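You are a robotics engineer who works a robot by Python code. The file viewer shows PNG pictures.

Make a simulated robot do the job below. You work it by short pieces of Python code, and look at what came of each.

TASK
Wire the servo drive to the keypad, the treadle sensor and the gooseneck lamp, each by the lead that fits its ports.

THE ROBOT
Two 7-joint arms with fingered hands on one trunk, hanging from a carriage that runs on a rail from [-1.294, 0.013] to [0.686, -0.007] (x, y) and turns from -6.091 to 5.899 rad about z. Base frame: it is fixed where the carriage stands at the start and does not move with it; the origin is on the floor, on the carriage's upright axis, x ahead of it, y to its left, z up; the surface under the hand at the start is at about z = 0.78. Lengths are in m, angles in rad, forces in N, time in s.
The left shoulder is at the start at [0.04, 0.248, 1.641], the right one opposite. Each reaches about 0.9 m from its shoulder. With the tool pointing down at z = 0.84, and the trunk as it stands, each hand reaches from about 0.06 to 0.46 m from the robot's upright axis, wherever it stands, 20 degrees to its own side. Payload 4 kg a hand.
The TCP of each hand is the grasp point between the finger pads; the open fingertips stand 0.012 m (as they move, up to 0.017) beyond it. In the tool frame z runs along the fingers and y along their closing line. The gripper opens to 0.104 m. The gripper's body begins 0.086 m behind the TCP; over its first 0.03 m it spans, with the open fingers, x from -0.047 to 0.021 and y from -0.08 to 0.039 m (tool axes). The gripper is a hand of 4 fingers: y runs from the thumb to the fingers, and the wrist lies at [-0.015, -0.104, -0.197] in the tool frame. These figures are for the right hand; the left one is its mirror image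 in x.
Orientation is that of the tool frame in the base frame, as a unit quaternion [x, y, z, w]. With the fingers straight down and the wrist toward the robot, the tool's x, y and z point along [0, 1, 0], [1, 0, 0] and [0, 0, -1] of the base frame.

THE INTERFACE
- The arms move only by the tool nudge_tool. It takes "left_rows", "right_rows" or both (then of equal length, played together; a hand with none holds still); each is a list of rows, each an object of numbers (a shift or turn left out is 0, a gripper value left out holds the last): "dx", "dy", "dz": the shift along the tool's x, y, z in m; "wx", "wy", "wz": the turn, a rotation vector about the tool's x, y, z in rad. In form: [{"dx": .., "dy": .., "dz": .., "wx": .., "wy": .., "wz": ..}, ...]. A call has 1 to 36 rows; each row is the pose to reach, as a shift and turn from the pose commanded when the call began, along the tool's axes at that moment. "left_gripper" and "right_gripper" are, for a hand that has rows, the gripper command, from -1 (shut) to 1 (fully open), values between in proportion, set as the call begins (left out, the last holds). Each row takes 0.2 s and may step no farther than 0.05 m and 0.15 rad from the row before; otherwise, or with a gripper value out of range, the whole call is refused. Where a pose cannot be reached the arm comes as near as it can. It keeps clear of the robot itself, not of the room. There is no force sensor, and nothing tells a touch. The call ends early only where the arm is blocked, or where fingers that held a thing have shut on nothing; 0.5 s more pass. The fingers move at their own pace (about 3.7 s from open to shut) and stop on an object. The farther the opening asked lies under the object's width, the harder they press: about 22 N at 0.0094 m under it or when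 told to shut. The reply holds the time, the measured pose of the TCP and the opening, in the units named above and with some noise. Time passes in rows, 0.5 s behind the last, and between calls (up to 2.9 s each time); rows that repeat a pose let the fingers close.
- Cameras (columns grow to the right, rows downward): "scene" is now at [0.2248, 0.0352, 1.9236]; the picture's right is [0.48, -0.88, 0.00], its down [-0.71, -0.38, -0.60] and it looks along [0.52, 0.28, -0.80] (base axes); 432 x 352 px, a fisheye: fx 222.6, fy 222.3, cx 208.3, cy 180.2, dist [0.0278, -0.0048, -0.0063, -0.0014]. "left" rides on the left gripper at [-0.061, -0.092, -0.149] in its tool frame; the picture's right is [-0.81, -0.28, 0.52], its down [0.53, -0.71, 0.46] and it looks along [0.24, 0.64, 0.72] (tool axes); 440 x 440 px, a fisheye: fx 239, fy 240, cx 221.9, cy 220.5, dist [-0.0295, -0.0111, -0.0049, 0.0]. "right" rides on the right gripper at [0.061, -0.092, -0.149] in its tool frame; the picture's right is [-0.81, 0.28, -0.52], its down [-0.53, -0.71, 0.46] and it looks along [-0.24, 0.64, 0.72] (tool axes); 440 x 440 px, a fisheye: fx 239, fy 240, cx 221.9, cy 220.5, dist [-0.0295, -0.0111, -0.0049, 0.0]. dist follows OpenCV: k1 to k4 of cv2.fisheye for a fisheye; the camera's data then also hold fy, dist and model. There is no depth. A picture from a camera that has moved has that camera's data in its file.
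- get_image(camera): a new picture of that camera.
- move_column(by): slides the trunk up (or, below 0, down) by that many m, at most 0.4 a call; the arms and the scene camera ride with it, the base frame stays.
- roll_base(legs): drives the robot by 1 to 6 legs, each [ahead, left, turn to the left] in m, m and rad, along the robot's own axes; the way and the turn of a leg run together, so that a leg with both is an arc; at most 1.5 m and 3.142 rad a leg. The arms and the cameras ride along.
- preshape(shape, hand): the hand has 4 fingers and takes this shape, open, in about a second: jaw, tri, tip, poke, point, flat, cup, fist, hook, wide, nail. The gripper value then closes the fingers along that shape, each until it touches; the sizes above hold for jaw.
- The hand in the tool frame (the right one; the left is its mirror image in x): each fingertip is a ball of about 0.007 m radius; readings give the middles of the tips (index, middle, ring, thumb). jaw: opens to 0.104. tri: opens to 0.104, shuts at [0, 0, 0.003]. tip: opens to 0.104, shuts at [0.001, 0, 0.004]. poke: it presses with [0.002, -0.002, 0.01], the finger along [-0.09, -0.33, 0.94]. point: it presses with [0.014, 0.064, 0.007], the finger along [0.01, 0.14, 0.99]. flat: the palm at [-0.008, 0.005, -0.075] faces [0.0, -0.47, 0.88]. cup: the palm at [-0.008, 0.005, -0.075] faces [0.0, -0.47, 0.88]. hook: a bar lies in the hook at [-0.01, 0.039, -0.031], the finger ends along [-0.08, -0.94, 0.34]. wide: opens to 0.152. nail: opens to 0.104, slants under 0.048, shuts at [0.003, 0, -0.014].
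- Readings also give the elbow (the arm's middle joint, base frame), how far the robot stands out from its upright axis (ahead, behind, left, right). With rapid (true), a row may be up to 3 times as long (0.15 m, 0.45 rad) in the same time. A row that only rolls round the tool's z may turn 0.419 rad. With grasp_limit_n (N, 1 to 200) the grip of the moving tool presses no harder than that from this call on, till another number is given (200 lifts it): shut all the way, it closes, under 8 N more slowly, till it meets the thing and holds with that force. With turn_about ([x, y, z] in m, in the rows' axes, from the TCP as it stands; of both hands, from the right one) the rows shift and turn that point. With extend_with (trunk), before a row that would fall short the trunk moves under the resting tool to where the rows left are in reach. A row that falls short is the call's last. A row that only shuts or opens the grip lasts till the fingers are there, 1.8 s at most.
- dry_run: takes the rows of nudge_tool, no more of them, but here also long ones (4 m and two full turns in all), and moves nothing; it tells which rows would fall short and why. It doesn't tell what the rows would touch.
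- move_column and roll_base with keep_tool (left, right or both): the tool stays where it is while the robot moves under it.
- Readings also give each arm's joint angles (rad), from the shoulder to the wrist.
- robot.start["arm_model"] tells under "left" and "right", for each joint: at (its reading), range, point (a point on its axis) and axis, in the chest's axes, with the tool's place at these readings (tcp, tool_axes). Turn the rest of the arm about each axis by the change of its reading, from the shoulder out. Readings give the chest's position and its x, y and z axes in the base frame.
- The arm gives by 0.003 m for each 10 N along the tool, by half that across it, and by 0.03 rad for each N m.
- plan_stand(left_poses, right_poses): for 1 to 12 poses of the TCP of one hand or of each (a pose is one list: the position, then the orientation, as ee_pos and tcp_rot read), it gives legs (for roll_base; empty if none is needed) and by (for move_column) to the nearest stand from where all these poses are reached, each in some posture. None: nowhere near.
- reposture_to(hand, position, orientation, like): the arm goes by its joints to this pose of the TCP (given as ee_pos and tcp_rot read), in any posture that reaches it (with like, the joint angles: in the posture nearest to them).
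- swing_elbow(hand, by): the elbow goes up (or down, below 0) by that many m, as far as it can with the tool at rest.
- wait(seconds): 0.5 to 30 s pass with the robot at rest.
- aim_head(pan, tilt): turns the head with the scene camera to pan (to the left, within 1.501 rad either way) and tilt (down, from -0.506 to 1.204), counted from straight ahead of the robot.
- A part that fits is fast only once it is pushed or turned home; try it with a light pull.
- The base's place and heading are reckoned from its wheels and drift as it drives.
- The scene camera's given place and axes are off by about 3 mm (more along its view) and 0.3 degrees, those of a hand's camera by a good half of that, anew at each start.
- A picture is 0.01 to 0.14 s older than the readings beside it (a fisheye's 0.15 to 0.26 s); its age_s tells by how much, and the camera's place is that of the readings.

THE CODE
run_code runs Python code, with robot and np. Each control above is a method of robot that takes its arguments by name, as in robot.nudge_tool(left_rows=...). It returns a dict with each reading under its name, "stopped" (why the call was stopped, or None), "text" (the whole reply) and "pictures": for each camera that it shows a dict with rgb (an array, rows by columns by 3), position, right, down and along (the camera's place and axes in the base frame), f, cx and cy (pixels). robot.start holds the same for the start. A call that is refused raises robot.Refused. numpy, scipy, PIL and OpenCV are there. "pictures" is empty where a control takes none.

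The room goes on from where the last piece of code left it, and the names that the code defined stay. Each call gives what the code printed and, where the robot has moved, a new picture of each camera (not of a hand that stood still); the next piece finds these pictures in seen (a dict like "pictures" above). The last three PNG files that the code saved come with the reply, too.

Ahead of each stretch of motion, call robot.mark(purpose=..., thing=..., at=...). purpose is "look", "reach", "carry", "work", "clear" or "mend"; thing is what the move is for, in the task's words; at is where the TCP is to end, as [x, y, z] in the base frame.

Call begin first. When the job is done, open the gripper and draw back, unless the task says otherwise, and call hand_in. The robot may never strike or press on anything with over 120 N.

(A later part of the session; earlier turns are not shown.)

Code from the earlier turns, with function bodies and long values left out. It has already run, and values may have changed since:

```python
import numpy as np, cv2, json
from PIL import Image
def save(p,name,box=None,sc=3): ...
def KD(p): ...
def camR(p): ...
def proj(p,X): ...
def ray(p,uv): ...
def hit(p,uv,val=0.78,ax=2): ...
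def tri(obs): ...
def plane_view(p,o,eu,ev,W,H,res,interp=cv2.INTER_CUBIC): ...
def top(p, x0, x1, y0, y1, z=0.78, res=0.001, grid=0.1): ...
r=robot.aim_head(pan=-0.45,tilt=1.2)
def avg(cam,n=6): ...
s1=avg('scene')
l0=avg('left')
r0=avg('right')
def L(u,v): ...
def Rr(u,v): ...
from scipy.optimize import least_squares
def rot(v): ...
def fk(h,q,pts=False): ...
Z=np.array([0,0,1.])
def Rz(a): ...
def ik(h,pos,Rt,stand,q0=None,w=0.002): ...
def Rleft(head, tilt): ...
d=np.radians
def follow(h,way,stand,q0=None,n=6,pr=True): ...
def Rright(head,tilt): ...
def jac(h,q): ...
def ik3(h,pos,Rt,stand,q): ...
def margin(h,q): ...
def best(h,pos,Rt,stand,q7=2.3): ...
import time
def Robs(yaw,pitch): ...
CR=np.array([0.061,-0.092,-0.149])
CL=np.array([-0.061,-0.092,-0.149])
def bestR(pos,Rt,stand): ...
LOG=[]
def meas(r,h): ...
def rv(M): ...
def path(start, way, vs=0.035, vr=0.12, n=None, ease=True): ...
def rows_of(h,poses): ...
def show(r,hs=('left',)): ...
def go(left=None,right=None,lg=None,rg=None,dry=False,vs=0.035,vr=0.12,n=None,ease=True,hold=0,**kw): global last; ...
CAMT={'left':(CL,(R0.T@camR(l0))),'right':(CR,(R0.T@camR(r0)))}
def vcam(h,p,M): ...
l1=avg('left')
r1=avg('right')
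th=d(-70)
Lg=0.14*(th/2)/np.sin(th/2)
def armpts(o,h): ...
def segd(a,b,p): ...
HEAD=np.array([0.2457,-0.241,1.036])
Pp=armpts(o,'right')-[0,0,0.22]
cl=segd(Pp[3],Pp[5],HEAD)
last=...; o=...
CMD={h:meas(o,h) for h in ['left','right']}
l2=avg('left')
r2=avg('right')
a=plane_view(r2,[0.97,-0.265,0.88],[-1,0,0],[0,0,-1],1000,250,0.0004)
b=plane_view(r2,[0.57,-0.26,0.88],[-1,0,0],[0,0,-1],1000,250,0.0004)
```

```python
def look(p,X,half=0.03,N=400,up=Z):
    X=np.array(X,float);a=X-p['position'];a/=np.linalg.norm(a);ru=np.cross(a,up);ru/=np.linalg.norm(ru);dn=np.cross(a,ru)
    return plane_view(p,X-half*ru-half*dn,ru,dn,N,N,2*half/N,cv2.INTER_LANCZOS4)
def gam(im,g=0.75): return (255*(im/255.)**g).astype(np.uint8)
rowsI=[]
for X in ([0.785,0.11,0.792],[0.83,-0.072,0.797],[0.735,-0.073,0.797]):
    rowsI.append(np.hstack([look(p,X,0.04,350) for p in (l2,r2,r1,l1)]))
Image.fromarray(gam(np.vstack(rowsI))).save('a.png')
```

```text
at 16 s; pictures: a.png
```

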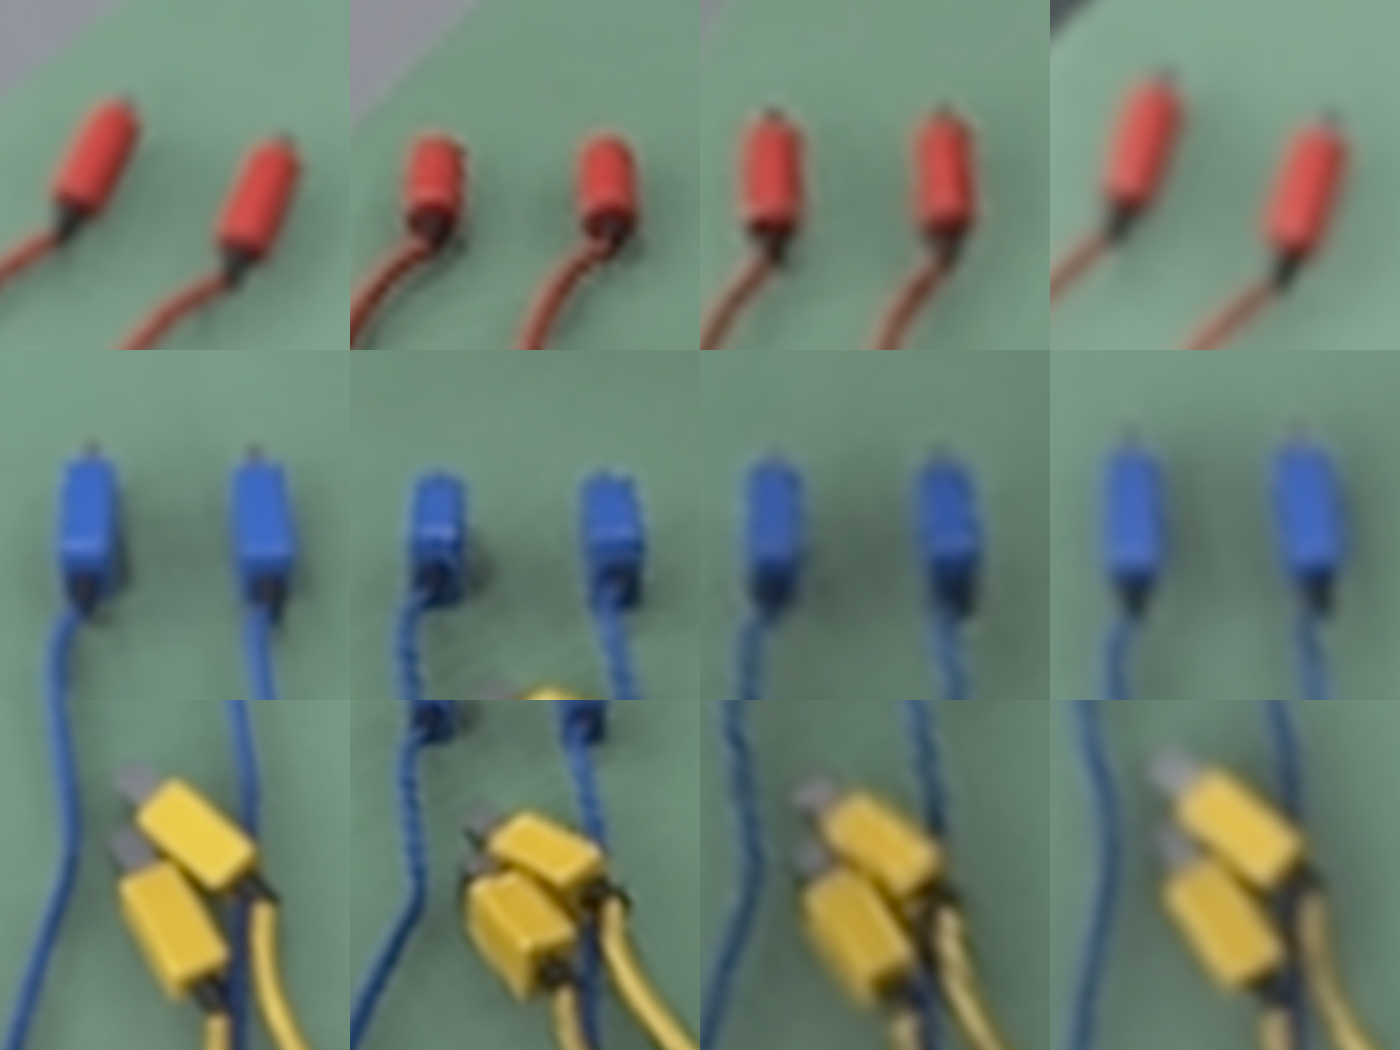

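```python
for h,pairs in (('left',[(l0,r),(l1,LOG[0][1]),(l2,o)]),('right',[(r0,r),(r1,LOG[0][1]),(r2,o)])):
    for p,oo in pairs:
        pp,M=meas(oo,h);Mt=camR(p)@CAMT[h][1].T
        print(h,Mt.T@(p['position']-pp),np.degrees(rv(M.T@Mt)))
# soft renderer for plugs
def boxfaces(x0,x1,w,h):
    v=np.array([[x,y,z] for x in (x0,x1) for y in (-w/2,w/2) for z in (-h/2,h/2)])
    F=[([4,5,7,6],[1,0,0]),([0,1,3,2],[-1,0,0]),([2,3,7,6],[0,1,0]),([0,1,5,4],[0,-1,0]),([1,3,7,5],[0,0,1]),([0,2,6,4],[0,0,-1])]
    return [(v[i],np.array(n,float)) for i,n in F]
def cylfaces(x0,x1,r0_,r1_=None,n=12):
    r1_=r0_ if r1_ is None else r1_
    a=np.arange(n+1)*2*np.pi/n;k=1/np.sqrt(np.sinc(2/n))
    c0=np.stack([np.full(n+1,x0),k*r0_*np.cos(a),k*r0_*np.sin(a)],1);c1=np.stack([np.full(n+1,x1),k*r1_*np.cos(a),k*r1_*np.sin(a)],1)
    F=[(c1[:n],np.array([1.,0,0])),(c0[:n],np.array([-1.,0,0]))]
    for i in range(n): m=(a[i]+a[i+1])/2;F.append((np.array([c0[i],c0[i+1],c1[i+1],c1[i]]),np.array([0,np.cos(m),np.sin(m)])))
    return F
def plugparts(D):
    Lb,W,H,Ln,wn,hn=D[:6]
    if len(D)>6 and D[6]: return [cylfaces(Lb/2,Lb/2+Ln,wn/2,n=8),cylfaces(-Lb/2,Lb/2,W/2),cylfaces(-Lb/2-0.009,-Lb/2,0.0025,0.0035,n=8)]
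    return [boxfaces(Lb/2,Lb/2+Ln,wn,hn),boxfaces(-Lb/2,Lb/2,W,H),cylfaces(-Lb/2-0.009,-Lb/2,0.003,0.004,n=8)]
def PR(head,pitch,roll): return Rz(head)@rot([0,-pitch,0])@rot([roll,0,0])
def overlay(p,plugs,X=None,half=22,sc=16,g=0.75,extra=None):
    X=np.mean([q[0] for q in plugs],0) if X is None else X
    c=np.round(proj(p,X)[0]).astype(int);u0,v0=c-half
    pad=cv2.copyMakeBorder(p['rgb'],100,100,100,100,cv2.BORDER_CONSTANT)
    im=gam(cv2.resize(pad[v0+100:v0+100+2*half,u0+100:u0+100+2*half],None,fx=sc,fy=sc,interpolation=cv2.INTER_LANCZOS4),g).copy()
    def px(V): return np.round(((proj(p,V)-[u0,v0]+0.5)*sc-0.5)*16).astype(np.int32)
    for pos,M,D in plugs:
        for part,col in zip(plugparts(D)[:2],[(255,0,255),(255,255,255)]):
            for k,(V,n) in enumerate(part):
                Vw=V@M.T+pos
                if (len(part)>6 and k<2) or (len(part)==6 and (M@n)@(p['position']-Vw.mean(0))>0): cv2.polylines(im,[px(Vw)],True,col,1,cv2.LINE_AA,4)
    for V in (extra or []): cv2.polylines(im,[px(np.array(V))],True,(0,255,255),1,cv2.LINE_AA,4)
    return im
def L2(u,v): return (330+(u+0.5)/9-0.5,165+(v+0.5)/9-0.5)
def R2(u,v): return (195+(u+0.5)/14-0.5,40+(v+0.5)/14-0.5)
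for n,a,b in [('B fl',(238,597),(325,445)),('B fr',(303,548),(412,430)),('B rr',(390,678),(492,552)),('B rl',(320,720),(400,562)),('A fl',(200,688),(255,492)),('A fr',(272,668),(335,507)),('A rr',(318,830),(378,640)),('A rl',(240,850),(288,622)),
  ('b1 rl',(185,212),(348,155)),('b1 rr',(243,222),(412,180)),('b2 rl',(397,262),(582,288)),('b2 rr',(460,268),(655,312)),('b2 fl',(402,142),(632,210)),('b2 fr',(458,145),(697,238))]:
    print(n,tri([(l2,L2(*a)),(r2,R2(*b))]))
```

```text
left [-0.06   -0.0944 -0.15  ] [-0.081 -0.081 -0.   ]
left [-0.0608 -0.0934 -0.1494] [ 0.095  -0.0056  0.0129]
left [-0.0601 -0.0937 -0.1496] [ 0.2011 -0.006  -0.1152]
right [ 0.0618 -0.0913 -0.15  ] [0. 0. 0.]
right [ 0.0631 -0.0902 -0.1507] [-0.2295  0.0846  0.0025]
right [ 0.0618 -0.0908 -0.1486] [-0.1223  0.1449 -0.0321]
B fl (array([ 0.7514, -0.065 ,  0.7951]), [array([0.2, 0. ]), array([-0.1, -0.1])])
B fr (array([ 0.7603, -0.0743,  0.798 ]), [array([-0.1, -0. ]), array([0.1, 0. ])])
B rr (array([ 0.7389, -0.091 ,  0.8007]), [array([-0.4, -0.1]), array([0.3, 0.1])])
B rl (array([ 0.7317, -0.0811,  0.7972]), [array([-0.1, -0. ]), array([0.1, 0. ])])
A fl (array([ 0.735 , -0.0608,  0.7942]), [array([-0.1, -0. ]), array([0.1, 0.1])])
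A fr (array([ 0.7407, -0.0713,  0.794 ]), [array([-0.6, -0.1]), array([0.4, 0.2])])
A rr (array([ 0.7139, -0.0834,  0.7974]), [array([-0.3, -0.1]), array([0.3, 0.1])])
A rl (array([ 0.7085, -0.0721,  0.7974]), [array([-0., -0.]), array([0., 0.])])
b1 rl (array([ 0.8248, -0.046 ,  0.7967]), [array([-0., -0.]), array([0., 0.])])
b1 rr (array([ 0.8223, -0.0566,  0.7992]), [array([-0.3, -0.1]), array([0.2, 0.1])])
b2 rl (array([ 0.8197, -0.086 ,  0.7977]), [array([-0.2, -0. ]), array([0.2, 0.1])])
b2 rr (array([ 0.8174, -0.0971,  0.8015]), [array([-0.5, -0.1]), array([0.4, 0.2])])
b2 fl (array([ 0.8436, -0.0863,  0.8016]), [array([0.1, 0. ]), array([-0., -0.])])
b2 fr (array([ 0.8438, -0.097 ,  0.8028]), [array([-0., -0.]), array([0., 0.])])
at 16 s; pictures: none, as the robot has not moved
```

```python
from scipy.ndimage import gaussian_filter
def coverage(uv,U,V,ss):
    n=len(uv);ar=0.5*np.sum(uv[:,0]*np.roll(uv[:,1],-1)-uv[:,1]*np.roll(uv[:,0],-1));sg=np.sign(ar)
    c=np.ones(U.shape,np.float64)
    if n==4:
        e=[]
        for i in range(4):
            a=uv[i];b=uv[(i+1)%4];t=b-a;l=np.hypot(*t)+1e-9
            e.append(np.clip(0.5+ss*sg*(t[0]*(V-a[1])-t[1]*(U-a[0]))/l,0,1))
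        return np.maximum(e[0]+e[2]-1,0)*np.maximum(e[1]+e[3]-1,0)
    for i in range(n):
        a=uv[i];b=uv[(i+1)%n];t=b-a;l=np.hypot(*t)+1e-9
        c=np.minimum(c,np.clip(0.5+ss*sg*(t[0]*(V-a[1])-t[1]*(U-a[0]))/l,0,1))
    return c
def layers(p,plugs,box,ss=2):
    u0,v0,u1,v1=box
    U,V=np.meshgrid(u0-0.5+(np.arange((u1-u0)*ss)+0.5)/ss,v0-0.5+(np.arange((v1-v0)*ss)+0.5)/ss)
    free=np.ones(U.shape);out=[]
    for pos,M,D in sorted(plugs,key=lambda q:np.linalg.norm(q[0]-p['position'])):
        cx=(p['position']-pos)@M[:,0];parts=plugparts(D)
        order=[0,1,2] if cx>D[0]/2 else ([2,1,0] if cx<-D[0]/2 else [1,0,2])
        res={}
        for k in order:
            tot=np.zeros(U.shape);part=parts[k]
            Ls=[np.zeros(U.shape) for i in range(6)]
            for j,(Vv,n) in enumerate(part):
                Vw=Vv@M.T+pos
                if (M@n)@(p['position']-Vw.mean(0))<=0: continue
                c=coverage(proj(p,Vw),U,V,ss);tot+=c
                if k==2: Ls[0]+=c
                elif len(part)==6 or j<2: Ls[j]+=c
                else:
                    Ls[2]+=c
                    if k==1: Ls[3]+=c*n[1];Ls[4]+=c*n[2]
            out+=[l*free for l in Ls if np.abs(l).max()>0];free=free*(1-np.clip(tot,0,1))
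    un=(U-U.mean())/20;vn=(V-V.mean())/20
    out+=[free,free*un,free*vn]
    A=np.stack(out,-1);H,W=U.shape
    return A.reshape(H//ss,ss,W//ss,ss,-1).mean((1,3))
YC=np.array([[0.299,0.587,0.114],[-0.169,-0.331,0.5],[0.5,-0.419,-0.081]])
def prepview(p,plugs,sig,margin=3,excl=None):
    V=np.vstack([Vv@M.T+pos for pos,M,D in plugs for part in plugparts(D) for Vv,n in part]);uv=proj(p,V)
    box=(max(0,int(uv[:,0].min())-6),max(0,int(uv[:,1].min())-6),min(440,int(uv[:,0].max())+8),min(440,int(uv[:,1].max())+8))
    m=np.zeros((box[3]-box[1],box[2]-box[0]),np.uint8)
    for pos,M,D in plugs:
        for part in plugparts(D)[:2]:
            q=proj(p,np.vstack([Vv for Vv,n in part])@M.T+pos)-box[:2];cv2.fillConvexPoly(m,cv2.convexHull(np.round(q).astype(np.int32)),1)
    m=cv2.dilate(m,cv2.getStructuringElement(cv2.MORPH_ELLIPSE,(2*margin+1,)*2))>0
    if excl is not None: m&=~excl[box[1]:box[3],box[0]:box[2]]
    return dict(p=p,box=box,m=m,I=p['f32'][box[1]:box[3],box[0]:box[2]]@YC.T,sig=sig,w=np.ones(m.sum()))
def viewres(v,plugs,p=None,synth=False):
    A=layers(v['p'] if p is None else p,plugs,v['box']);res=[];S_=[]
    for ch,sg in (([0],v['sig'][0]),([1,2],v['sig'][1])):
        B=gaussian_filter(A,(sg,sg,0),mode='nearest');Bm=B[v['m']]*v['w'][:,None];y=v['I'][v['m']][:,ch];mu=y.mean(0);y=(y-mu)*v['w'][:,None]
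        c=np.linalg.solve(Bm.T@Bm+0.02*np.eye(Bm.shape[1]),Bm.T@y);res.append(Bm@c-y)
        if synth: S_.append(B@c+mu)
    if synth: return np.concatenate(S_,-1)@np.linalg.inv(YC).T
    return np.hstack(res)
def fitmodel(views,model,x0,scale,prior,cam=None,its=3,nfev=12):
    # model(x)->plugs ; cam(x,i,p)->camera ; prior: sd per parameter
    x0=np.array(x0,float);x=x0.copy();scale=np.array(scale,float);prior=np.array(prior,float)
    for it in range(its):
        Vs=[prepview(cam(x,i,p) if cam else p,model(x),sg,margin=3 if it==0 else 2,excl=ex) for i,(p,sg,ex) in enumerate(views)]
        if it>0:
            for v in Vs:
                e=np.linalg.norm(viewres(v,model(x)),axis=1);v['w']=1/np.sqrt(1+(e/14)**2)
        def f(z):
            xx=x+(z-10)*scale;pl=model(xx)
            return np.concatenate([viewres(v,pl,cam(xx,i,views[i][0]) if cam else None).ravel()/12 for i,v in enumerate(Vs)]+[(xx-x0)/prior])
        s=least_squares(f,np.full(len(x),10.),diff_step=0.003,max_nfev=nfev,xtol=1e-4,ftol=1e-4,method='trf',x_scale=0.05)
        x=x+(s.x-10)*scale
    sd=np.sqrt(np.diag(np.linalg.inv(s.jac.T@s.jac)))*scale
    return x,sd,[float(np.round(np.sqrt((viewres(v,model(x),cam(x,i,views[i][0]) if cam else None)**2).mean()),1)) for i,v in enumerate(Vs)]
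SL=(0.8,1.1);SR=(0.5,0.9)
def shifted(p,du,dv):
    q=dict(p);q['cx']=p['cx']+du;q['cy']=p['cy']+dv;return q
views=[(l2,SL,None),(r2,SR,None),(r1,SR,None),(l1,SL,None),(l0,SL,None)]
def model2(x): return [(x[0:3],PR(*x[3:6]),x[12:18]),(x[6:9],PR(*x[9:12]),x[12:18])]
def cam2(x,i,p): return shifted(p,*x[18+2*i:20+2*i])
sc=[.001]*3+[.05]*3;pr=[.005]*3+[.5]*3
t0=time.time()
xy,sd,e=fitmodel(views,model2,[0.724,-0.070,0.789,d(25),0,d(15),0.745,-0.078,0.791,d(40),0,d(-10),0.028,0.014,0.016,0.011,0.008,0.010]+[0]*10,sc*2+[.001]*6+[1]*10,pr*2+[.003]*6+[0.3]*4+[1.5]*6,cam2)
print(time.time()-t0,e);print(xy[0:3],np.degrees(xy[3:6]),xy[6:9],np.degrees(xy[9:12]),xy[12:18]*1000,xy[18:]);print(sd)
xb,sd,e=fitmodel(views,model2,[0.836,-0.051,0.790,0,0,0,0.832,-0.092,0.790,0,0,0,0.027,0.011,0.018,0.011,0.0045,0.012]+[0]*10,sc*2+[.001]*6+[1]*10,pr*2+[.003]*6+[0.3]*4+[1.5]*6,cam2)
print(time.time()-t0,e);print(xb[0:3],np.degrees(xb[3:6]),xb[6:9],np.degrees(xb[9:12]),xb[12:18]*1000,xb[18:]);print(sd)
Image.fromarray(np.vstack([np.hstack([overlay(cam2(x,i,views[i][0]),model2(x),half=26,sc=9) for i in range(3)]) for x in (xy,xb)])).save('a.png')
```

```text
28.489876985549927 [3.9, 4.3, 3.9, 3.5, 3.8]
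[ 0.7251 -0.0726  0.7866] [25.0116 -3.1981 -4.523 ] [ 0.7458 -0.0792  0.7903] [ 38.2003  -6.0529 -10.5465] [28.538  14.0016 14.7841 11.7908 10.8372 17.644 ] [ 0.0382  0.0084 -0.0585  0.1323 -1.2153 -0.0592 -0.1812 -0.0444  0.5564 -0.4021]
[0.0006 0.0002 0.0008 0.0049 0.0115 0.0106 0.0006 0.0002 0.0008 0.0065 0.0102 0.0108 0.0002 0.0001 0.0003 0.0004 0.0002 0.0007 0.1386 0.1987 0.1572 0.1748
 0.1004 0.1068 0.1013 0.1814 0.1207 0.1143]
58.913177251815796 [3.1, 3.5, 3.2, 2.8, 2.3]
[ 0.8334 -0.0531  0.7907] [-3.2157  6.9221 -7.0461] [ 0.8319 -0.0922  0.7906] [ 3.5333  5.2314 -0.0634] [25.801  11.8211 19.6189  8.5056  5.1316 11.9361] [ 0.0072  0.0409 -0.0397  0.0154 -1.0762 -0.5853 -0.193  -0.834  -0.0744 -0.4195]
[0.0013 0.0003 0.0013 0.0077 0.0286 0.0161 0.0013 0.0004 0.0013 0.0101 0.0282 0.0185 0.0005 0.0002 0.0006 0.001  0.0011 0.0021 0.1886 0.2564 0.1908 0.2158
 0.1511 0.1647 0.16   0.3419 0.2053 0.1814]
at 16 s; pictures: a.png
```

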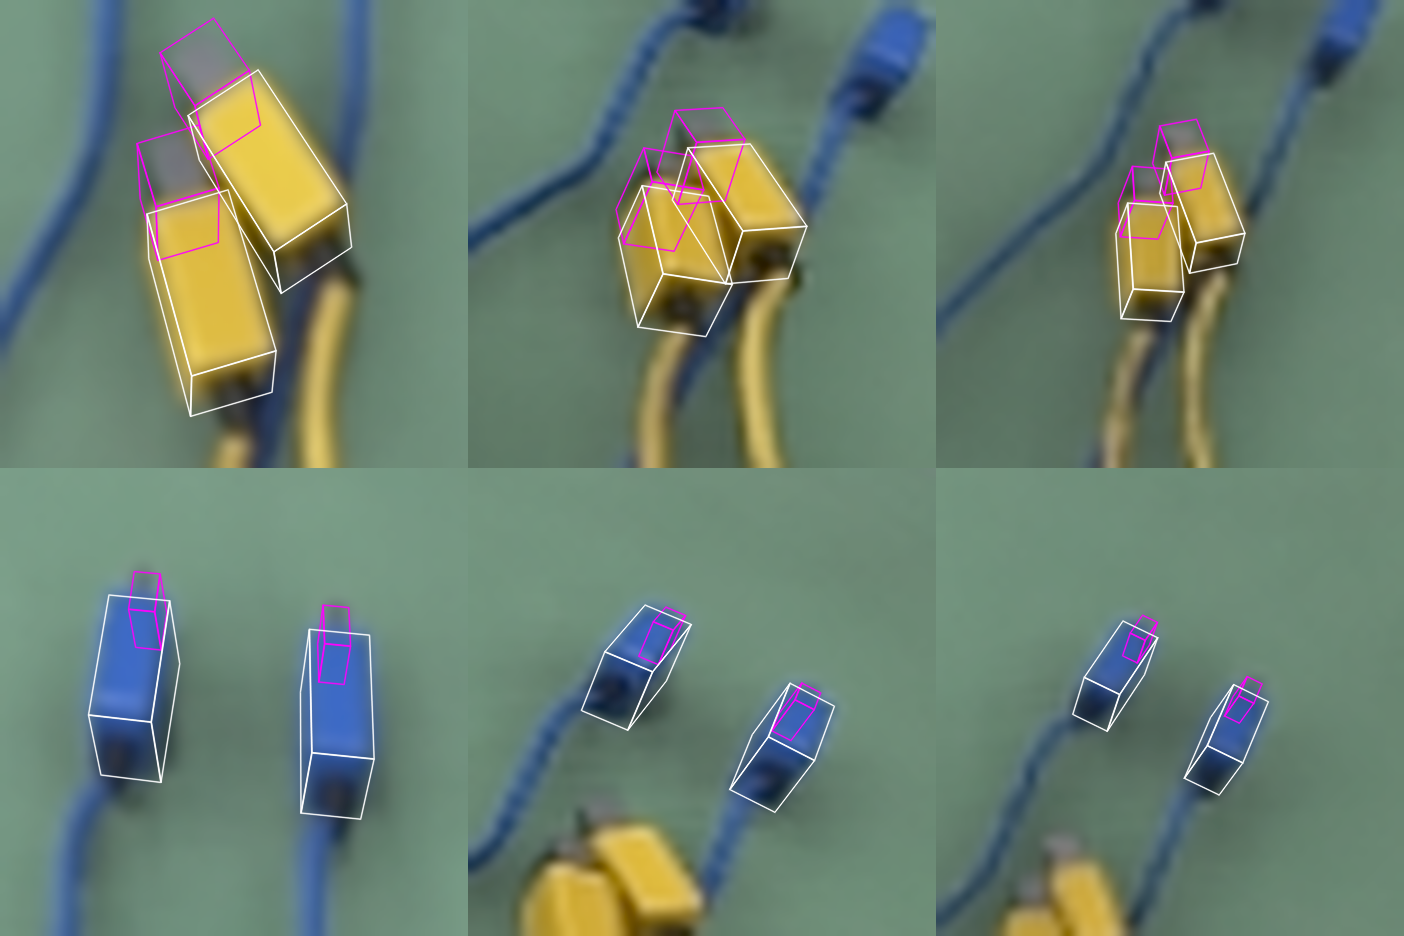

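```python
def dr(h,way,vs=0.06,vr=0.3):
    ps=path(CMD[h],way,vs,vr,None,False)
    try:
        o_=robot.dry_run(**{h+'_rows':rows_of(h,ps)});print(len(ps),'rows:',' | '.join(l for l in o_['text'].split('\n') if 'fingertips' not in l))
    except robot.Refused as e: print('refused',e)
for nm,p,hd in [('yelA',[0.725,-0.073,0.792],25),('yelB',[0.746,-0.079,0.795],38),('blue2',[0.83,-0.092,0.792],0),('blue1',[0.83,-0.05,0.792],0),('red',[0.78,0.13,0.792],25)]:
    for tt in (8,20):
        print(nm,tt,end=' ');dr('left',[(np.array(p)+[0,0,0.06],Rleft(d(hd),d(tt))),(p,Rleft(d(hd),d(tt)))])
print('kp');dr('left',[([0.885,-0.25,0.825],Rleft(d(-90),d(10)))])
for p in ([0.5,-0.13,0.88],[0.55,-0.13,0.88],[0.62,-0.13,0.88]):
    print('right',p);dr('right',[(p,CMD['right'][1])])
```

```text
yelA 8 6 rows: every row is in reach
yelA 20 6 rows: every row is in reach
yelB 8 6 rows: left hand would fall short: row 6 (row 6: the arm is stretched; short by 0.005 m and 0.0 rad; the last pose is in reach with the trunk moved by -0.1 m; with extend_with the robot looks for a place from which the rows are in reach)
yelB 20 6 rows: left hand would fall short: row 6 (row 6: joint 7 at its end (1 is at the shoulder); short by 0.009 m and 0.0 rad; the last pose is in reach with the trunk moved by -0.1 m; with extend_with the robot looks for a place from which the rows are in reach)
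blue2 8 6 rows: left hand would fall short: row 6 (row 6: the arm is stretched; short by 0.027 m and 0.0 rad; the last pose is in reach with the trunk moved by -0.15 m; with extend_with the robot looks for a place from which the rows are in reach)
blue2 20 6 rows: every row is in reach
blue1 8 6 rows: every row is in reach
blue1 20 6 rows: every row is in reach
red 8 6 rows: every row is in reach
red 20 6 rows: every row is in reach
kp
7 rows: every row is in reach
right [0.5, -0.13, 0.88]
2 rows: every row is in reach
right [0.55, -0.13, 0.88]
3 rows: right hand would fall short: row 3 (row 3: the arm would meet the robot's body; short by 0.046 m and 0.0 rad; the last pose is in reach with the trunk moved by -0.15 m; with extend_with the robot looks for a place from which the rows are in reach)
right [0.62, -0.13, 0.88]
4 rows: right hand would fall short: row 2, 3, 4 (row 2: the arm would meet the robot's body; short by 0.007 m and 0.0 rad; no clear posture reaches the last pose from here; with extend_with the robot looks for a place from which the rows are in reach)
at 16 s; pictures: scene
```

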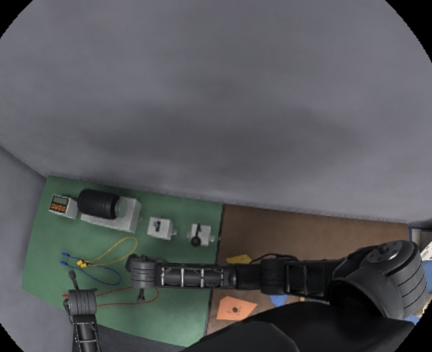

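```python
robot.mark(purpose="reach",thing="yellow lead (treadle sensor)",at=[0.725,-0.073,0.84])
def slide(dx,**kw):
    global last
    hd=last['robot x, y, heading'][2]+0.0101
    o_=robot.roll_base(legs=[[float(dx*np.cos(hd)),float(-dx*np.sin(hd)),0]],**kw);last=o_
    for h in ('left','right'): CMD[h]=meas(o_,h)
    show(o_,('left','right'));print(o_['text'].split('\n')[-1]);return o_
o=slide(0.06)
o=robot.preshape(shape='tip',hand='left');last=o;show(o)
```

```text
t 18.6 stopped None chest [0.1667, -0.0006, 1.4194] base [0.1653, -0.004, -0.982]
left [0.6782 0.0241 0.9425] err [0. 0. 0.] mm [0. 0. 0.] deg; open 0.1037 q [-0.646, 0.538, 0.044, 2.218, -0.19, -1.689, 2.046] elbow [0.4571, 0.3141, 1.1814]
   tips [[-0.0061, 0.0581, 0.0033], [0.0108, 0.058, 0.0045], [0.0275, 0.0609, 0.0], [0.0, -0.0596, 0.0016]]
right [ 0.4727 -0.1274  0.8807] err [0. 0. 0.] mm [0. 0. 0.] deg; open 0.0207 q [0.248, -0.091, -1.225, 1.447, 0.044, -1.269, 0.44] elbow [0.0776, -0.2146, 1.1154]
   tips [[0.0056, 0.0174, 0.0046], [-0.01, 0.017, 0.0036], [-0.0269, 0.0181, 0.0], [-0.0002, -0.018, 0.0034]]
head pan, tilt: [-0.45, 1.197]
t 19.5 stopped None chest [0.1668, -0.0005, 1.4194] base [0.1656, -0.004, -0.982]
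left [0.6782 0.0244 0.9424] err [ 0.   0.3 -0.1] mm [0. 0. 0.] deg; open 0.1017 q [-0.646, 0.538, 0.044, 2.218, -0.19, -1.689, 2.046] elbow [0.4571, 0.3141, 1.1814]
   tips [[-0.0005, 0.0562, 0.0028], [0.009, -0.0025, -0.0434], [0.0251, -0.0081, -0.0506], [0.0, -0.0596, 0.0016]]
at 19 s; pictures: scene, right, left
```

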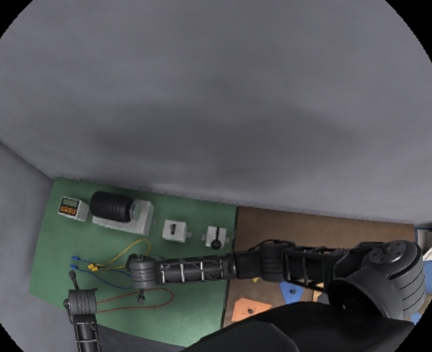

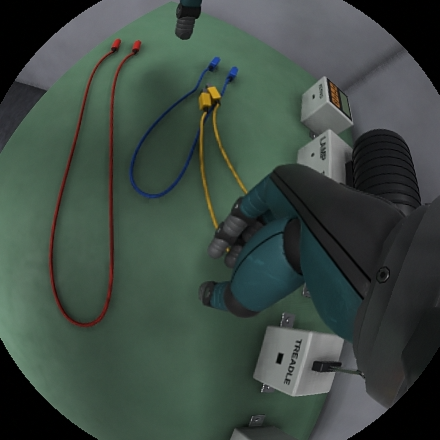

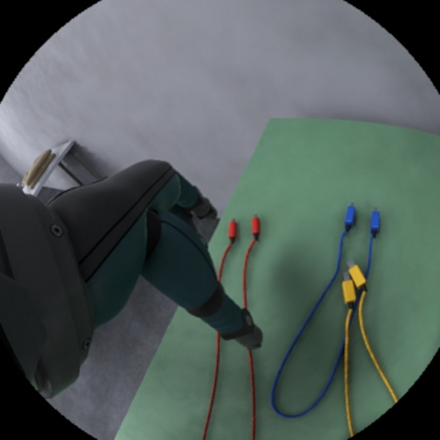

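```python
l3=avg('left');r3=avg('right');o3=o
def G(w): return 2*w/0.104-1
Ro=Robs(d(-24),d(15))
print(proj(vcam('right',[0.42,-0.125,0.875],Ro),[[0.635,-0.265,0.822],[0.635,-0.22,0.828],[0.71,-0.265,0.828],[0.56,-0.265,0.828],[0.73,-0.07,0.79],[0.83,-0.05,0.79]]))
robot.mark(purpose="reach",thing="yellow lead (treadle sensor)",at=[0.725,-0.073,0.83])
o=go(left=[([0.722,-0.073,0.83],Rleft(d(25),d(20)))],right=[([0.42,-0.125,0.875],Ro)],lg=G(0.036))
```

```text
[[290.8319 134.6042]
 [270.0322 122.4419]
 [287.4259 100.4551]
 [298.8596 174.2563]
 [174.74    68.5821]
 [174.0373  39.151 ]]
t 22.6 stopped None chest [0.1668, -0.0005, 1.4193] base [0.1656, -0.004, -0.982]
left [ 0.7218 -0.0731  0.8291] err [-0.2 -0.1 -0.9] mm [ 0.3   0.   -0.07] deg; open 0.0333 q [0.166, 0.063, 0.141, 1.206, -0.454, -1.916, 2.911] elbow [0.4627, 0.0465, 1.1056]
   tips [[-0.0002, 0.0249, 0.0039], [0.0092, -0.0047, -0.0463], [0.0249, -0.0066, -0.0548], [0.0004, -0.0252, 0.0028]]
right [ 0.421  -0.126   0.8743] err [ 1.  -1.  -0.7] mm [ 0.   -0.3   0.11] deg; open 0.0207 q [0.218, 0.056, -1.321, 1.623, -0.044, -1.34, 0.784] elbow [0.0351, -0.2305, 1.1034]
   tips [[0.0056, 0.0174, 0.0046], [-0.01, 0.017, 0.0036], [-0.0269, 0.0181, 0.0], [-0.0002, -0.018, 0.0034]]
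["left joints allow a turn about the tool's z of: [3.84, -0.349]", "right joints allow a turn about the tool's z of: [0.524, -2.269]"]
at 23 s; pictures: scene, right, left
```

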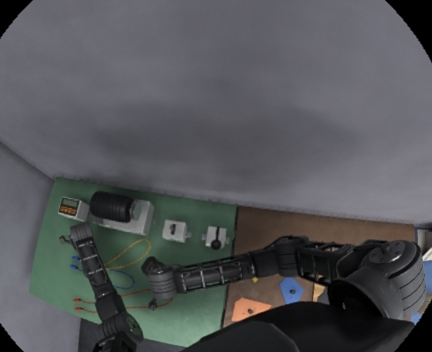

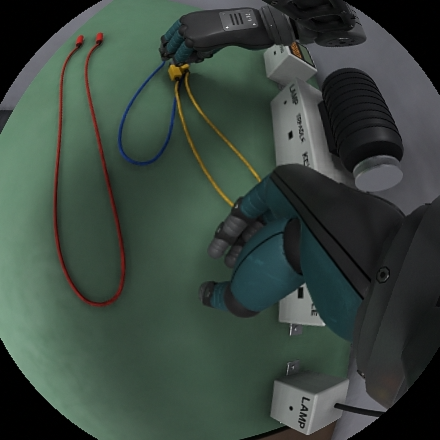

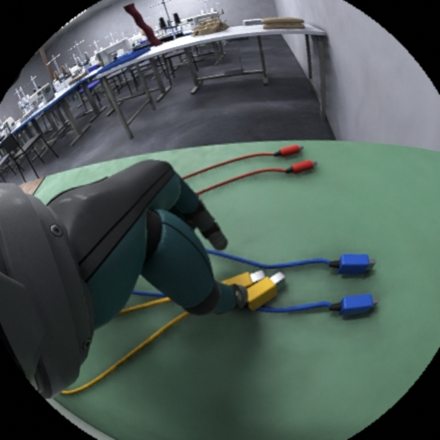

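```python
SN=[]
def snap():
    l=avg('left');r_=avg('right');l['cmd']=CMD['left'];r_['cmd']=CMD['right'];l['o']=r_['o']=last
    for q in (l,r_): q.pop('raw')
    SN.append((l,r_));print('snap',len(SN)-1);return l,r_
l4,r4=snap()
def tcpof(p,h='left'):
    Mt=camR(p)@CAMT[h][1].T;return p['position']-Mt@OFF[h],Mt
OFF={'left':np.array([-0.0603,-0.0938,-0.1497]),'right':np.array([0.0622,-0.0908,-0.1498])}
print(tcpof(l4)[0],tcpof(seen['left'])[0],tcpof(r4,'right')[0])
Image.fromarray(gam(np.hstack([look(p,[0.737,-0.073,0.79],0.04,700) for p in (l4,r4)]))).save('a.png')
Image.fromarray(gam(np.hstack([look(p,[0.83,-0.073,0.79],0.04,700) for p in (l4,l3)]))).save('b.png')
```

```text
snap 0
[ 0.7224 -0.0697  0.8286] [ 0.7224 -0.0697  0.8286] [ 0.4201 -0.1249  0.8755]
at 23 s; pictures: a.png, b.png
```

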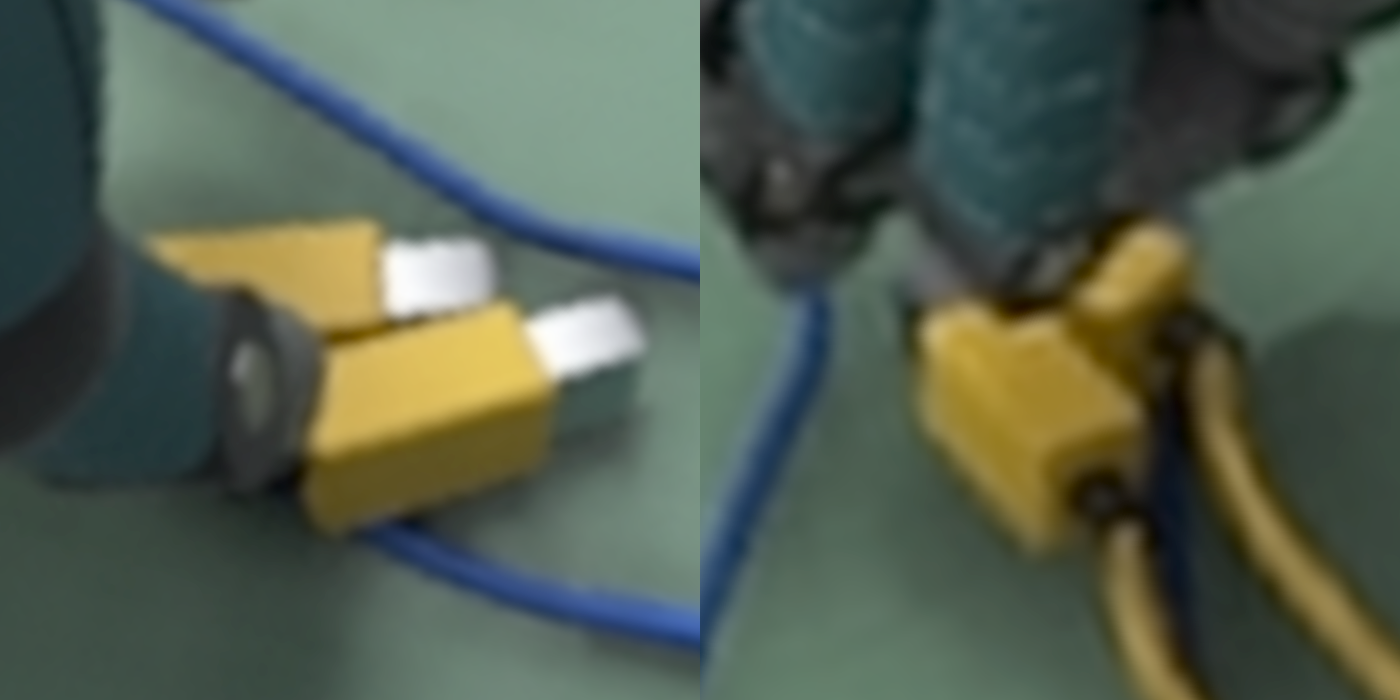

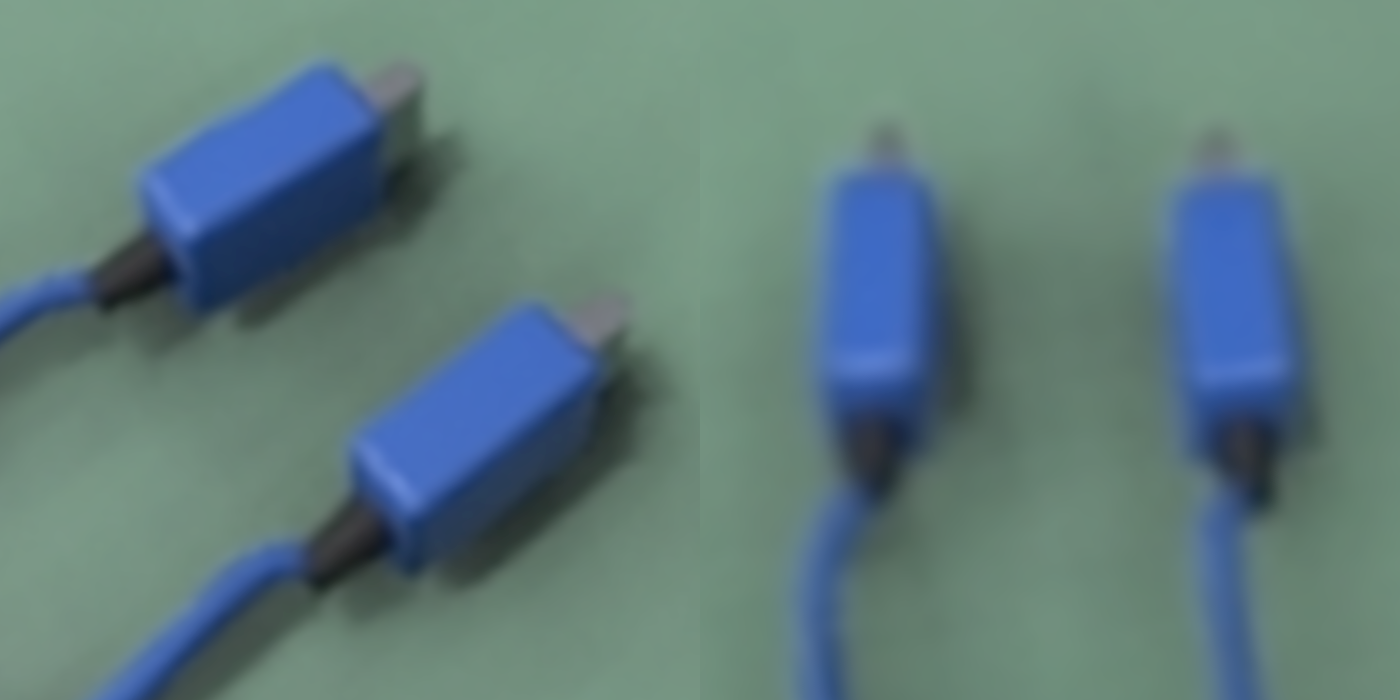

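```python
for h,pairs in (('left',[(l0,r),(l1,LOG[0][1]),(l3,o3),(l4,l4['o'])]),('right',[(r0,r),(r1,LOG[0][1]),(r3,o3),(r4,r4['o'])])):
    for p,oo in pairs:
        pp,M=meas(oo,h);Mt=camR(p)@CAMT[h][1].T
        e=p['position']-pp-M@CAMT[h][0]
        C=np.array(oo['chest position']);Ax=np.array(oo['chest axes']).T;fp,fM=fk(h,oo[h+'_joint angles']);fp=Ax@fp+C;fM=Ax@fM
        e2=p['position']-fp-fM@CAMT[h][0]
        print(h,'world',np.round(e*1000,1),'tool',np.round(M.T@e*1000,1),'| fk: world',np.round(e2*1000,1),'tool',np.round(M.T@e2*1000,1),'rot',np.round(np.degrees(rv(fM.T@Mt)),2),'fk-meas',np.round((fp-pp)*1000,1))
print(CAMT['left'][1].T,CAMT['right'][1].T)
print(LOG[-1][1]['pictures'].keys())
o_=robot.dry_run(left_rows=[{'dx':0.0}]);print(o_.keys(),o_['text'])
```

```text
left world [-2.6  1.2  1. ] tool [ 1.2 -2.6 -1. ] | fk: world [-2.2  0.6 -0. ] tool [ 0.6 -2.2  0. ] rot [ 0.09  0.02 -0.05] fk-meas [0.1 0.3 1.1]
left world [-1.  -0.6  0.5] tool [ 0.2 -1.2 -0.5] | fk: world [-0.6  1.2  1.8] tool [ 1.   0.4 -2. ] rot [ 0.11  0.01 -0.06] fk-meas [-0.2 -1.8 -1.3]
left world [ 0.1 -0.4 -1.3] tool [-0.2 -0.2  1.3] | fk: world [-0.6 -1.1  1. ] tool [-0.6 -1.2 -0.9] rot [ 0.32 -0.01  0.05] fk-meas [ 1.3  0.7 -2.2]
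left world [0.1 1.9 0.3] tool [-1.   1.7  0.1] | fk: world [-1.   0.9  0.7] tool [ 0.2  1.3 -0.8] rot [-0.09 -0.02 -0.09] fk-meas [ 1.7  0.5 -0.9]
right world [0.7 0.8 1. ] tool [ 0.8  0.7 -1. ] | fk: world [0.5 0.5 1.4] tool [ 0.5  0.5 -1.4] rot [-0.04 -0.01  0.02] fk-meas [ 0.1  0.4 -0.5]
right world [1.7 1.7 1. ] tool [ 1.9  1.2 -1.4] | fk: world [-0.   1.4  0.6] tool [ 1.4 -0.3 -0.5] rot [-0.03 -0.06 -0.07] fk-meas [2.2 0.5 0.5]
right world [ 0.3 -0.8 -0.9] tool [-0.8  0.7  0.8] | fk: world [-0.9  0.1  0.1] tool [-0.1 -0.9  0.2] rot [-0.08  0.07 -0.05] fk-meas [ 1.6 -0.5 -1.1]
right world [0.9 1.8 1.6] tool [ 2.  -0.3 -1.5] | fk: world [-0.1  0.2  2.1] tool [ 0.1 -0.7 -2. ] rot [-0.01 -0.12 -0.1 ] fk-meas [ 0.9  1.6 -0.5]
[[-0.8104 -0.275   0.5174]
 [ 0.5332 -0.712   0.4568]
 [ 0.2428  0.6461  0.7236]] [[-0.8104  0.275  -0.5173]
 [-0.5323 -0.7144  0.4542]
 [-0.2446  0.6435  0.7253]]
dict_keys([])
dict_keys(['stopped', 'text', 'every row is in reach', 'left fingertips at the last pose, as now bent (base frame)', 'pictures']) every row is in reach
left fingertips at the last pose, as now bent (base frame): [[0.712, -0.05, 0.826], [0.701, -0.087, 0.87], [0.686, -0.098, 0.872], [0.734, -0.097, 0.827]]
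at 23 s; pictures: scene
```

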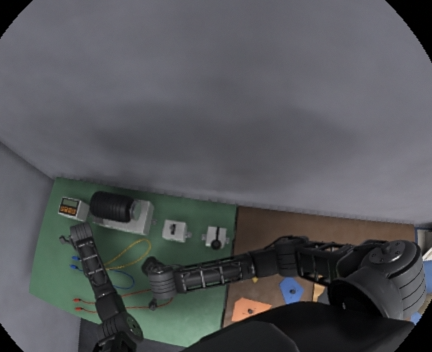

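```python
OFF={'left':CL,'right':CR}
CAMT={'left':(CL,np.array([[-0.8104,-0.275,0.5173],[0.5326,-0.7137,0.455],[0.244,0.6442,0.7248]]).T),'right':(CR,np.array([[-0.8104,0.275,-0.5173],[-0.5326,-0.7137,0.455],[-0.244,0.6442,0.7248]]).T)}
for h in CAMT:
    u,s_,vt=np.linalg.svd(CAMT[h][1]);CAMT[h]=(CAMT[h][0],u@vt)
p,M=tcpof(l4);print(p,np.degrees(rv(M@CMD['left'][1].T)))
im=plane_view(r4,p+M@np.array([0.01,0.08,-0.16]),-M[:,1],M[:,2],800,760,0.00025).copy()
for y in np.arange(-0.1,0.081,0.02):
    for z in np.arange(-0.16,0.03,0.02): cv2.drawMarker(im,(int((0.08-y)/0.00025),int((z+0.16)/0.00025)),(255,255,0),cv2.MARKER_CROSS,6 if abs(y)+abs(z)>1e-6 else 20,1)
Image.fromarray(gam(im,0.6)).save('b.png')
def polymask(pts):
    m=np.zeros((440,440),np.uint8);cv2.fillPoly(m,[np.array(pts,np.int32)],1);return m>0
ex4=polymask([(200,270),(218,281),(236,283),(246,286),(249,295),(247,306),(240,312),(200,320)])
views=[(l4,SL,ex4),(l3,SL,None),(r3,SR,None),(l2,SL,None),(r2,SR,None)]
xy,sd,e=fitmodel(views,model2,[0.7255,-0.072,0.787,d(25),0,d(0),0.746,-0.079,0.790,d(38),0,d(-10),0.028,0.014,0.016,0.011,0.008,0.011]+[0]*10,sc*2+[.001]*6+[1]*10,pr*2+[.003]*3+[.0005]*3+[1]*10,cam2)
print(e);print(xy[0:3],np.degrees(xy[3:6]),xy[6:9],np.degrees(xy[9:12]),xy[12:18]*1000,xy[18:])
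xb,sd,e=fitmodel(views,model2,[0.834,-0.052,0.790,0,0,0,0.832,-0.092,0.790,0,0,0,0.026,0.012,0.019,0.009,0.0045,0.012]+[0]*10,sc*2+[.001]*6+[1]*10,pr*2+[.003]*3+[.0005]*3+[1]*10,cam2)
print(e);print(xb[0:3],np.degrees(xb[3:6]),xb[6:9],np.degrees(xb[9:12]),xb[12:18]*1000,xb[18:])
Image.fromarray(np.vstack([np.hstack([overlay(cam2(x,i,views[i][0]),model2(x),half=39,sc=6) for i in range(3)]) for x in (xy,xb)])).save('a.png')
```

```text
[ 0.7223 -0.0712  0.8292] [ 0.2771 -0.1077 -0.1041]
[4.1, 3.4, 4.1, 3.9, 4.2]
[ 0.7253 -0.0695  0.7868] [24.9284 -0.3166 -1.4673] [ 0.7466 -0.0769  0.7898] [ 39.0333  -4.8996 -15.411 ] [27.8239 13.5482 14.7319 11.4742  8.5722 11.9399] [-0.1475  1.1921  3.111   0.2058  0.7749  0.5696  1.8208  0.3152  1.3316  0.5721]
[4.1, 3.6, 3.9, 3.4, 3.7]
[ 0.8299 -0.0506  0.7969] [-4.384   4.3541 -9.3701] [ 0.8282 -0.0889  0.7967] [ 3.0699  2.1693 -3.9475] [26.5264 11.6657 20.8417  7.2788  5.7925 14.3669] [ 3.2618  5.0357  3.1414  0.6033 -0.0582  2.2371  1.8624  1.4783  0.2917  2.2178]
at 23 s; pictures: b.png, a.png
```

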